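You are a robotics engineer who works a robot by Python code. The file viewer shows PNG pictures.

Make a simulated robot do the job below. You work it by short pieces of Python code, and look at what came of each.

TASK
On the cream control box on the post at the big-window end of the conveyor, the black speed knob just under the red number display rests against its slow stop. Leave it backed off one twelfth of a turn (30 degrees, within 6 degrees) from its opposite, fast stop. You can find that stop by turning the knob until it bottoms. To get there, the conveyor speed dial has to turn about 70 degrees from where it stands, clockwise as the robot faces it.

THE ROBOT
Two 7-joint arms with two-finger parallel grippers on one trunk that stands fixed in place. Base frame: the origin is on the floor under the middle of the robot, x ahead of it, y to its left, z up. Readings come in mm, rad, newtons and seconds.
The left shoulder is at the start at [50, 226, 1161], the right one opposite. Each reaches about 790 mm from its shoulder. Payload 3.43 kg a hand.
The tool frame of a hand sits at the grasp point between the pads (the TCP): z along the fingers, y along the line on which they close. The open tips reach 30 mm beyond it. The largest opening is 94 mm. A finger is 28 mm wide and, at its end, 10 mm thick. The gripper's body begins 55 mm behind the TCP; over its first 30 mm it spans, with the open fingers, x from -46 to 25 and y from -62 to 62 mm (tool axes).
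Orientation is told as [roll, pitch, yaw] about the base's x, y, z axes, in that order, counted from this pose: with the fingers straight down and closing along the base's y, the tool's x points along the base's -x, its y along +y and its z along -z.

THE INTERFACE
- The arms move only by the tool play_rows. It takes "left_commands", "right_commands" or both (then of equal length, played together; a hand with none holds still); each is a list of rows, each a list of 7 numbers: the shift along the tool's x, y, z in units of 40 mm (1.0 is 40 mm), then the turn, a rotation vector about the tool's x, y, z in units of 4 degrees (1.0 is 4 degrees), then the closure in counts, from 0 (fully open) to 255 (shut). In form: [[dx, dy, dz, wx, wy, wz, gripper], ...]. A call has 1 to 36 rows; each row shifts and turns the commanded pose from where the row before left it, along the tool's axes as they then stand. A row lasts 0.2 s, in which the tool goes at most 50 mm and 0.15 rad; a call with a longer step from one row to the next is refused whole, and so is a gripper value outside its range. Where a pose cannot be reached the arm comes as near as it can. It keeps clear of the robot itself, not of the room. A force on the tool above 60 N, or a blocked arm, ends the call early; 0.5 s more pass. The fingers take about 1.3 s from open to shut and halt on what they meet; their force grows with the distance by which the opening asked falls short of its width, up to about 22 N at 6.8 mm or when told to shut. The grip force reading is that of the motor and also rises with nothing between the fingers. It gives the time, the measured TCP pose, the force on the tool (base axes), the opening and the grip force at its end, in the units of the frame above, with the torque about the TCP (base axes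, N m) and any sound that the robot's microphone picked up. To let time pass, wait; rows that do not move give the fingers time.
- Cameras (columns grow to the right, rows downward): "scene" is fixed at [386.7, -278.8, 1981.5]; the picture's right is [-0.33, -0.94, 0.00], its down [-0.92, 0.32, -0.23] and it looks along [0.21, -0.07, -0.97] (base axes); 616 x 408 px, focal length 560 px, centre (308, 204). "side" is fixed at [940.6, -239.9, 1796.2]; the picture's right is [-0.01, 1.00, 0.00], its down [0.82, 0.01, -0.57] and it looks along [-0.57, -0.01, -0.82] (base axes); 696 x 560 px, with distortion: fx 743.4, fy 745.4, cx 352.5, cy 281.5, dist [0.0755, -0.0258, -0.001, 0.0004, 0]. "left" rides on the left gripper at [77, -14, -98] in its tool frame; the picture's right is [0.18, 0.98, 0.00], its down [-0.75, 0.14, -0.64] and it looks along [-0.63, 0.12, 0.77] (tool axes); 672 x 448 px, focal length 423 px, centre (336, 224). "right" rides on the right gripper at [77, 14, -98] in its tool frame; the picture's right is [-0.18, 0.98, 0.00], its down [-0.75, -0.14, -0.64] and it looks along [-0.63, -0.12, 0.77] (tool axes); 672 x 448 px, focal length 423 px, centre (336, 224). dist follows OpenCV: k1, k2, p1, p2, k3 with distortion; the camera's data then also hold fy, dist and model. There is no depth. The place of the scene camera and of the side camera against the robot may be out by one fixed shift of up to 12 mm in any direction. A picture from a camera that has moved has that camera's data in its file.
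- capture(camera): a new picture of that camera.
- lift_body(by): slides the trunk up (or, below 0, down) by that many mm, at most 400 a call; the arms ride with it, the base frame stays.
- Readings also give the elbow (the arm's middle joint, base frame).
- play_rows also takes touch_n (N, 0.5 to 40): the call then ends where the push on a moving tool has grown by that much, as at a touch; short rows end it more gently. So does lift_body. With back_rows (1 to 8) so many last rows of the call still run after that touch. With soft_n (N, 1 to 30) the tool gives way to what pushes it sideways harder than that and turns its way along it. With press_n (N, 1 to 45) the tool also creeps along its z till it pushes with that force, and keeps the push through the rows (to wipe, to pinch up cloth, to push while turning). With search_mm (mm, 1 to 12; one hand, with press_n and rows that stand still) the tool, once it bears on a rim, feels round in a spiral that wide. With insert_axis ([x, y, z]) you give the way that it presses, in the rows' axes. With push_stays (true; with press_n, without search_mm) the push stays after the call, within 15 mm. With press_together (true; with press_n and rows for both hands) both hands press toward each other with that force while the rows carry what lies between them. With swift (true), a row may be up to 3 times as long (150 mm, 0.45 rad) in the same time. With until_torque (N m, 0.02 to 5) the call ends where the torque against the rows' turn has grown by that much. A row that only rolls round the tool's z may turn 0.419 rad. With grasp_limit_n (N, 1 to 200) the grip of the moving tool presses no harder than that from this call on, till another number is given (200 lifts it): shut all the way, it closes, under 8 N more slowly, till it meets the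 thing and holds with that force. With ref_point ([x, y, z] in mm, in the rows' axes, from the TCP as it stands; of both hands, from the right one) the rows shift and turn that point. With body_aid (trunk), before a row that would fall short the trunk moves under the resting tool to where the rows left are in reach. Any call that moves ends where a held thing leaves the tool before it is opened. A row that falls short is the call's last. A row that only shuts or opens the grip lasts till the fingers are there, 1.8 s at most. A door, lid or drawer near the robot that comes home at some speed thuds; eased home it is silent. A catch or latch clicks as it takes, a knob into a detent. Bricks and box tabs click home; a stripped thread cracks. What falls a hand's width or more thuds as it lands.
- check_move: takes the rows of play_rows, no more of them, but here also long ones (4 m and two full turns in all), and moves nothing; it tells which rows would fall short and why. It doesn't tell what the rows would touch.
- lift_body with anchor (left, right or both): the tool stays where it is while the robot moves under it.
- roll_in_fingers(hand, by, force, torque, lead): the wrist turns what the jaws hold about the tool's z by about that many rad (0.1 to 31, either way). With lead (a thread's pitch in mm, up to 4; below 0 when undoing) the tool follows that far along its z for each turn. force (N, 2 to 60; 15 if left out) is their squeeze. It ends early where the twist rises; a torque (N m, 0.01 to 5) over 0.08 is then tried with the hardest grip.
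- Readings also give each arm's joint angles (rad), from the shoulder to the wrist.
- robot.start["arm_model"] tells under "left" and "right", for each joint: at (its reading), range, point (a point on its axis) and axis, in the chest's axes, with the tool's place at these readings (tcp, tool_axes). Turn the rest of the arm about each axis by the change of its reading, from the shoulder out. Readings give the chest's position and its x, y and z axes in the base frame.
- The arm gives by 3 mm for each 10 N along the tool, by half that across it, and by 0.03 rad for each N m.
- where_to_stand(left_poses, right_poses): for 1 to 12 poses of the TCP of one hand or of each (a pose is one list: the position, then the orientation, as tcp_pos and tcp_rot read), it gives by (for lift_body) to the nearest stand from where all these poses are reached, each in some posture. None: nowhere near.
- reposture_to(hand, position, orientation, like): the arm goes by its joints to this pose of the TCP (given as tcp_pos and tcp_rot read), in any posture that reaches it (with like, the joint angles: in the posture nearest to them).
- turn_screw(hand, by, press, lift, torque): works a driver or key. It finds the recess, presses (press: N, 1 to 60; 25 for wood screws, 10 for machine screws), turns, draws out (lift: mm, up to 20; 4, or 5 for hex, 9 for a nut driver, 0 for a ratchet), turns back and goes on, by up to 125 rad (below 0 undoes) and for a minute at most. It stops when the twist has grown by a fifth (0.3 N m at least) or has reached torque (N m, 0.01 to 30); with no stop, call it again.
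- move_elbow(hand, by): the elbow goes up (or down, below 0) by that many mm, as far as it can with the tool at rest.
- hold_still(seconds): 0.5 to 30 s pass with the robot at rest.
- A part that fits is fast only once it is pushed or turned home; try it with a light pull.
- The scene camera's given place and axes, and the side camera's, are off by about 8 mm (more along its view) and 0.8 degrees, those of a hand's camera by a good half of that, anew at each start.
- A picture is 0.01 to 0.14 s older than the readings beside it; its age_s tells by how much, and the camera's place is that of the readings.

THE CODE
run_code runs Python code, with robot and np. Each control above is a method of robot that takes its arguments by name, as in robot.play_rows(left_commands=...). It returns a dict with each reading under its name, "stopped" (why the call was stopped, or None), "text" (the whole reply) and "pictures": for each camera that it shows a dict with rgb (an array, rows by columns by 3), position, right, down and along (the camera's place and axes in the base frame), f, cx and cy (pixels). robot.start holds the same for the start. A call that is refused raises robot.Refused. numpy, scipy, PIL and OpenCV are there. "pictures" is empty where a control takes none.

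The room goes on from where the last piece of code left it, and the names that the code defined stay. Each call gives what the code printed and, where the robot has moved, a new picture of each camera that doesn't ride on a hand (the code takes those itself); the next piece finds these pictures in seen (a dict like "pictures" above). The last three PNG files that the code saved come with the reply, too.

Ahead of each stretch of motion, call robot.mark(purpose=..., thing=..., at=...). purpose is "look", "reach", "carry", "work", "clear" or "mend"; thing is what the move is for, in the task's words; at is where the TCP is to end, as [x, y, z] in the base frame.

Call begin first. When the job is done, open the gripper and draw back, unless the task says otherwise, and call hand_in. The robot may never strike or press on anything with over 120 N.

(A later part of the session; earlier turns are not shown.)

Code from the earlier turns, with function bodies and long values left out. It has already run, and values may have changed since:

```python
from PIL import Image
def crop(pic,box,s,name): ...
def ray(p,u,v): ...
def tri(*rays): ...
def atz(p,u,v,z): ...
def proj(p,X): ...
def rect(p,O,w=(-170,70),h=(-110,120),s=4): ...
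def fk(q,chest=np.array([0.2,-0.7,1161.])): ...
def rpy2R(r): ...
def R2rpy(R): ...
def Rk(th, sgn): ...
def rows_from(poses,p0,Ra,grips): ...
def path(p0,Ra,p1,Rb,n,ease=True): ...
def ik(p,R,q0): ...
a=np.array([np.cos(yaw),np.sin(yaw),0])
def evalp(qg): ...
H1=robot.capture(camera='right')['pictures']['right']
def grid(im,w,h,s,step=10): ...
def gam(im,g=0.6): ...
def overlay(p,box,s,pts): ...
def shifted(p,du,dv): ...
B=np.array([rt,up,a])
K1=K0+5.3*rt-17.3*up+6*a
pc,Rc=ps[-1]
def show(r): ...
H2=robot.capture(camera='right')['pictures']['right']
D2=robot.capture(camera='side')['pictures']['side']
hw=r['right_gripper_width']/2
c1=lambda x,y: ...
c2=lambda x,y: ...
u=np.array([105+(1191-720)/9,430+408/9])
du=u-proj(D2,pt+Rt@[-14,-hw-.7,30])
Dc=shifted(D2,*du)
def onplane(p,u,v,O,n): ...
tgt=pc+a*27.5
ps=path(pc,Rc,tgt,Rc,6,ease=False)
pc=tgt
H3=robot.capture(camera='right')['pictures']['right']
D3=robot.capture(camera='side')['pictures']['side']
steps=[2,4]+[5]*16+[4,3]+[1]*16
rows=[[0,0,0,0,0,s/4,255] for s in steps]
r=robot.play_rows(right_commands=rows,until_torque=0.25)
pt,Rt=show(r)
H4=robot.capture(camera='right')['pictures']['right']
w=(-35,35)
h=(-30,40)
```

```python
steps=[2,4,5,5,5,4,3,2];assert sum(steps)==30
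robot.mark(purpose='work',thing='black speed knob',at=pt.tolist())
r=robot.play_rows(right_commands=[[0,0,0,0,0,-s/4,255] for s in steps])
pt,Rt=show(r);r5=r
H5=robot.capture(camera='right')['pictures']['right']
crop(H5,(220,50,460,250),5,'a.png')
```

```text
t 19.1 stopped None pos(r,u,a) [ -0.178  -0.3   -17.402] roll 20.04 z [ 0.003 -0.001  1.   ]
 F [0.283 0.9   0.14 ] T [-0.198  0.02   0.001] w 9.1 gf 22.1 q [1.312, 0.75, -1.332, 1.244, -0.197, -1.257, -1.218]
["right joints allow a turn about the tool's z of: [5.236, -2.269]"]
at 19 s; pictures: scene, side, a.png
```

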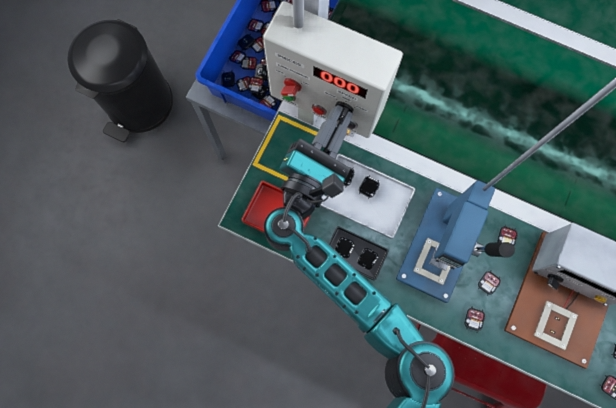

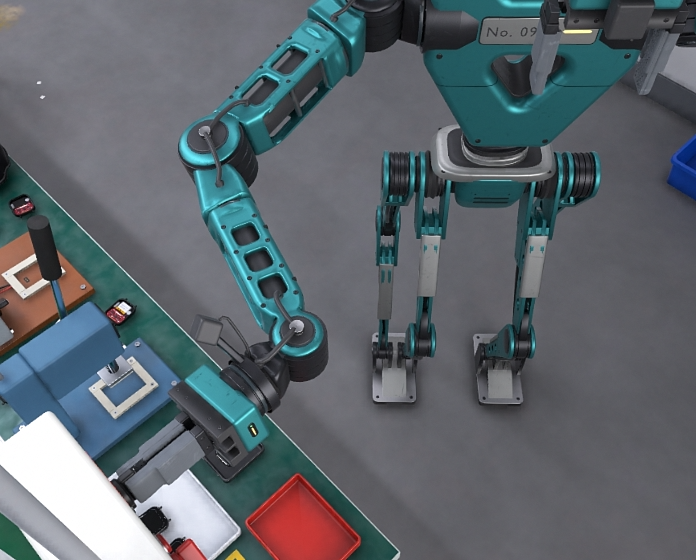

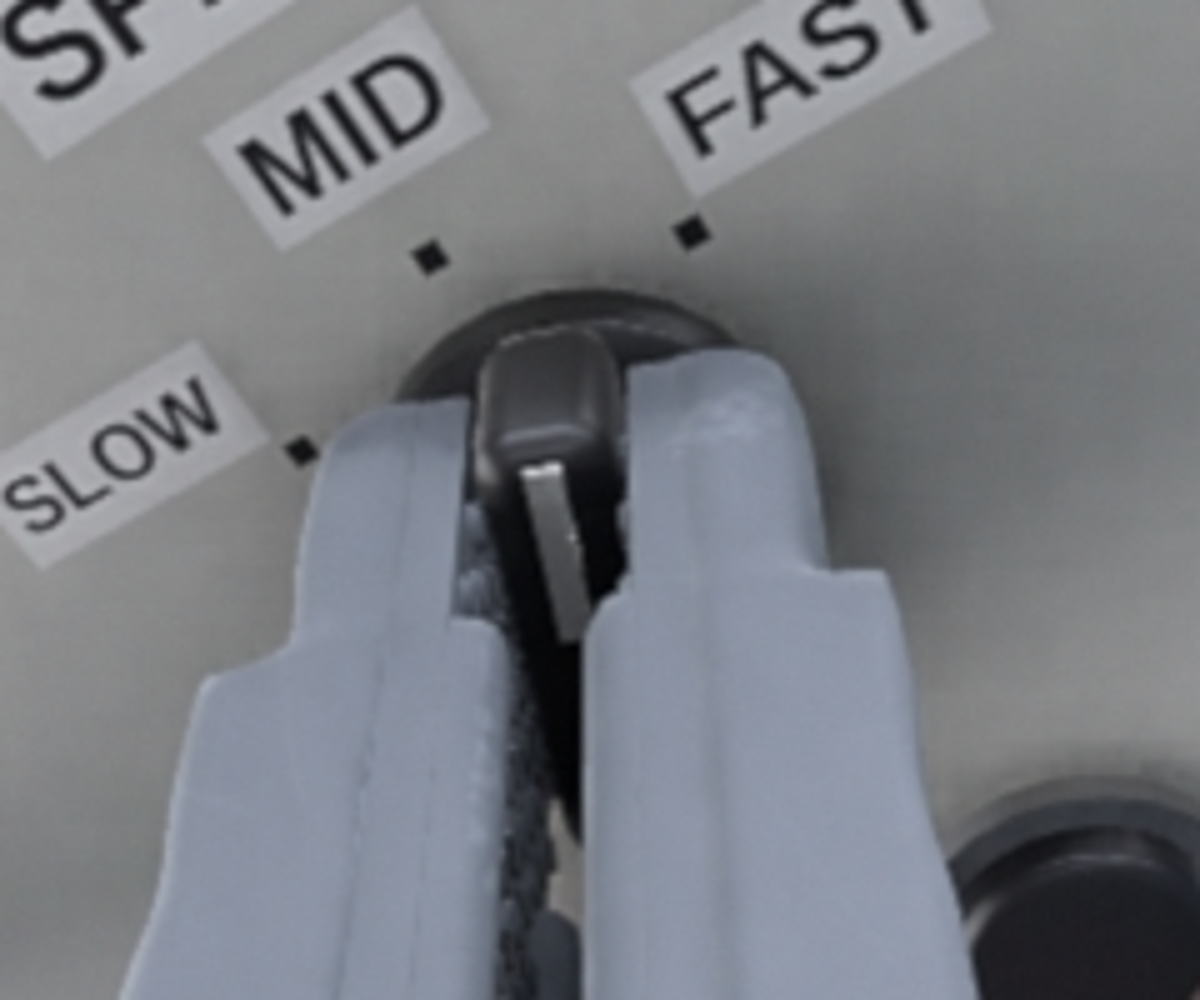

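```python
back=[5,12,20,25,25,20,13]
robot.mark(purpose='clear',thing='black speed knob',at=(pt-a*sum(back)).tolist())
rows=[[0,0,0,0,0,0,185]]+[[0,0,-b/40,0,0,0,g] for b,g in zip(back,[170,140,100,60,20,0,0])]
r=robot.play_rows(right_commands=rows)
pt,Rt=show(r)
H6=robot.capture(camera='right')['pictures']['right']
crop(H6,(0,0,672,448),2,'a.png')
w=(-35,35);h=(-30,40)
im=rect(H6,K1-a*2.3,w,h,10)
Image.fromarray(grid(gam(im),w,h,10)).save('b.png')
from scipy import ndimage as ni
def pointer(Hh):
    g=rect(Hh,K1-a*2.3,w,h,10).mean(2)
    lab,n=ni.label(g>100);out=[]
    for i in range(1,n+1):
        yy,xx=np.nonzero(lab==i)
        if 1500<len(xx)<6000:
            Q=np.c_[xx/10+w[0],h[1]-yy/10];m=Q.mean(0)
            if np.linalg.norm(m)<13:
                v=np.linalg.svd(Q-m,full_matrices=False)[2][0];v*=np.sign(v[1]);out.append((m,np.degrees(np.arctan2(*v))))
    return out
print('start',pointer(H1),pointer(H2),'now',pointer(H6))
```

```text
t 21.6 stopped None pos(r,u,a) [  -0.174   -0.3   -137.894] roll 20.04 z [ 0.005 -0.003  1.   ]
 F [ 0.07   0.4   -0.212] T [0.   0.04 0.  ] w 93.9 gf 0.0 q [1.258, 0.812, -1.347, 1.726, -0.211, -1.676, -1.248]
["right joints allow a turn about the tool's z of: [5.236, -2.443]"]
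start [(array([-6.811,  5.909]), np.float64(-50.569253867929774))] [(array([-7.09 ,  5.696]), np.float64(-50.12027241983371))] now [(array([3.853, 6.956]), np.float64(20.12900121016236))]
at 22 s; pictures: scene, side, a.png, b.png
```

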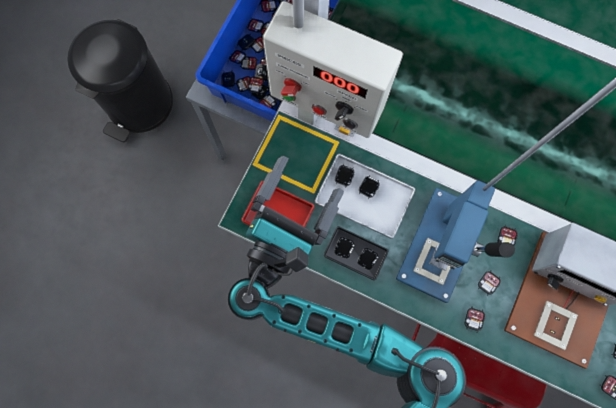

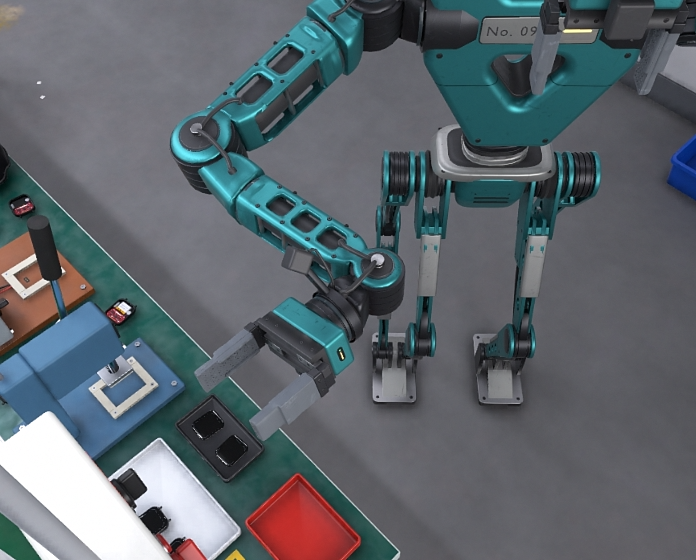

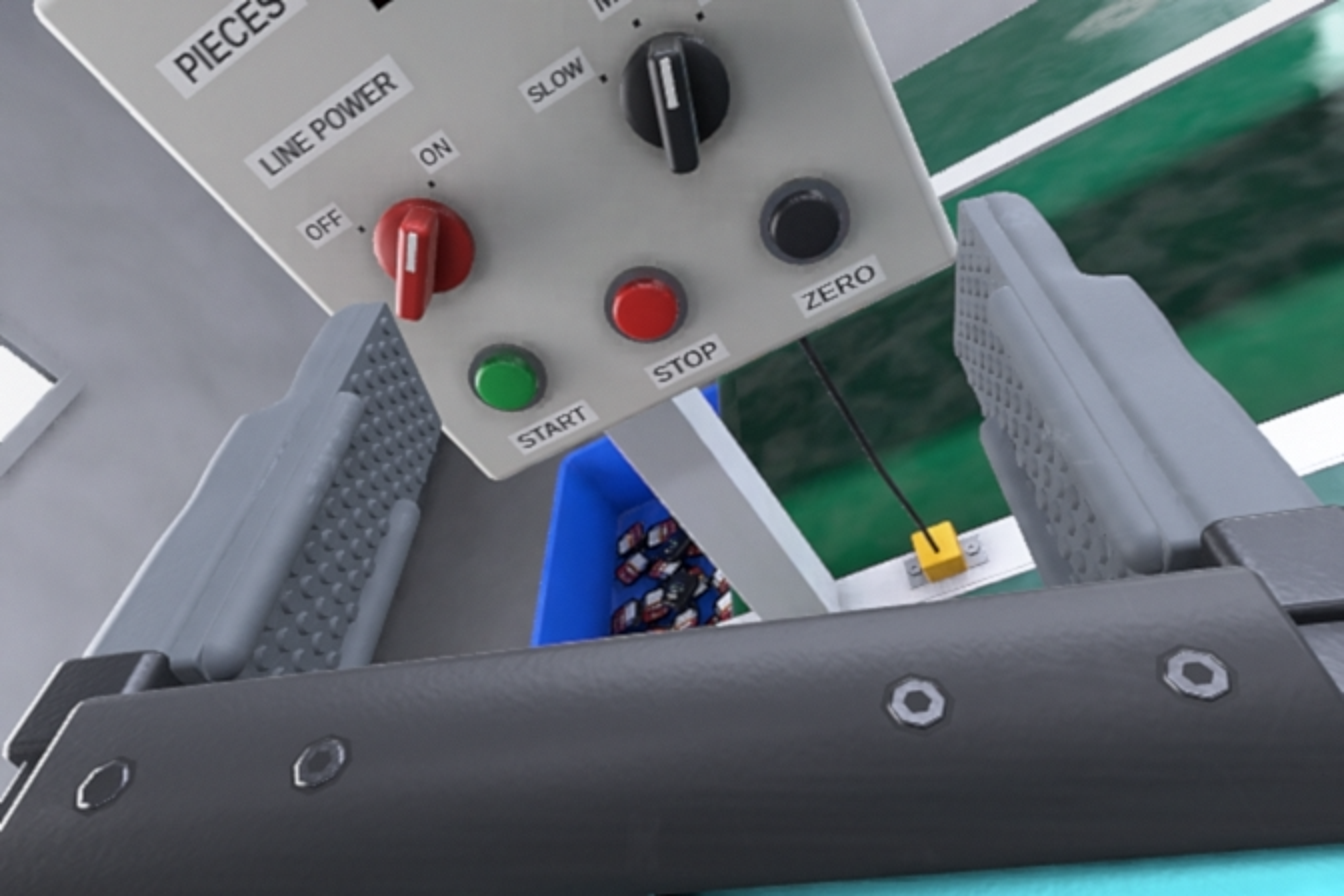

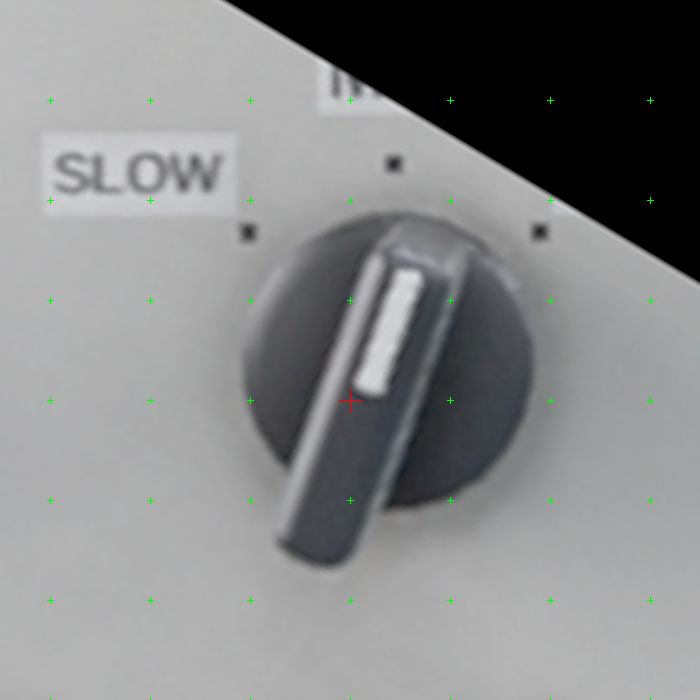

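Request:
hand_in()

```text
Handed in.
```

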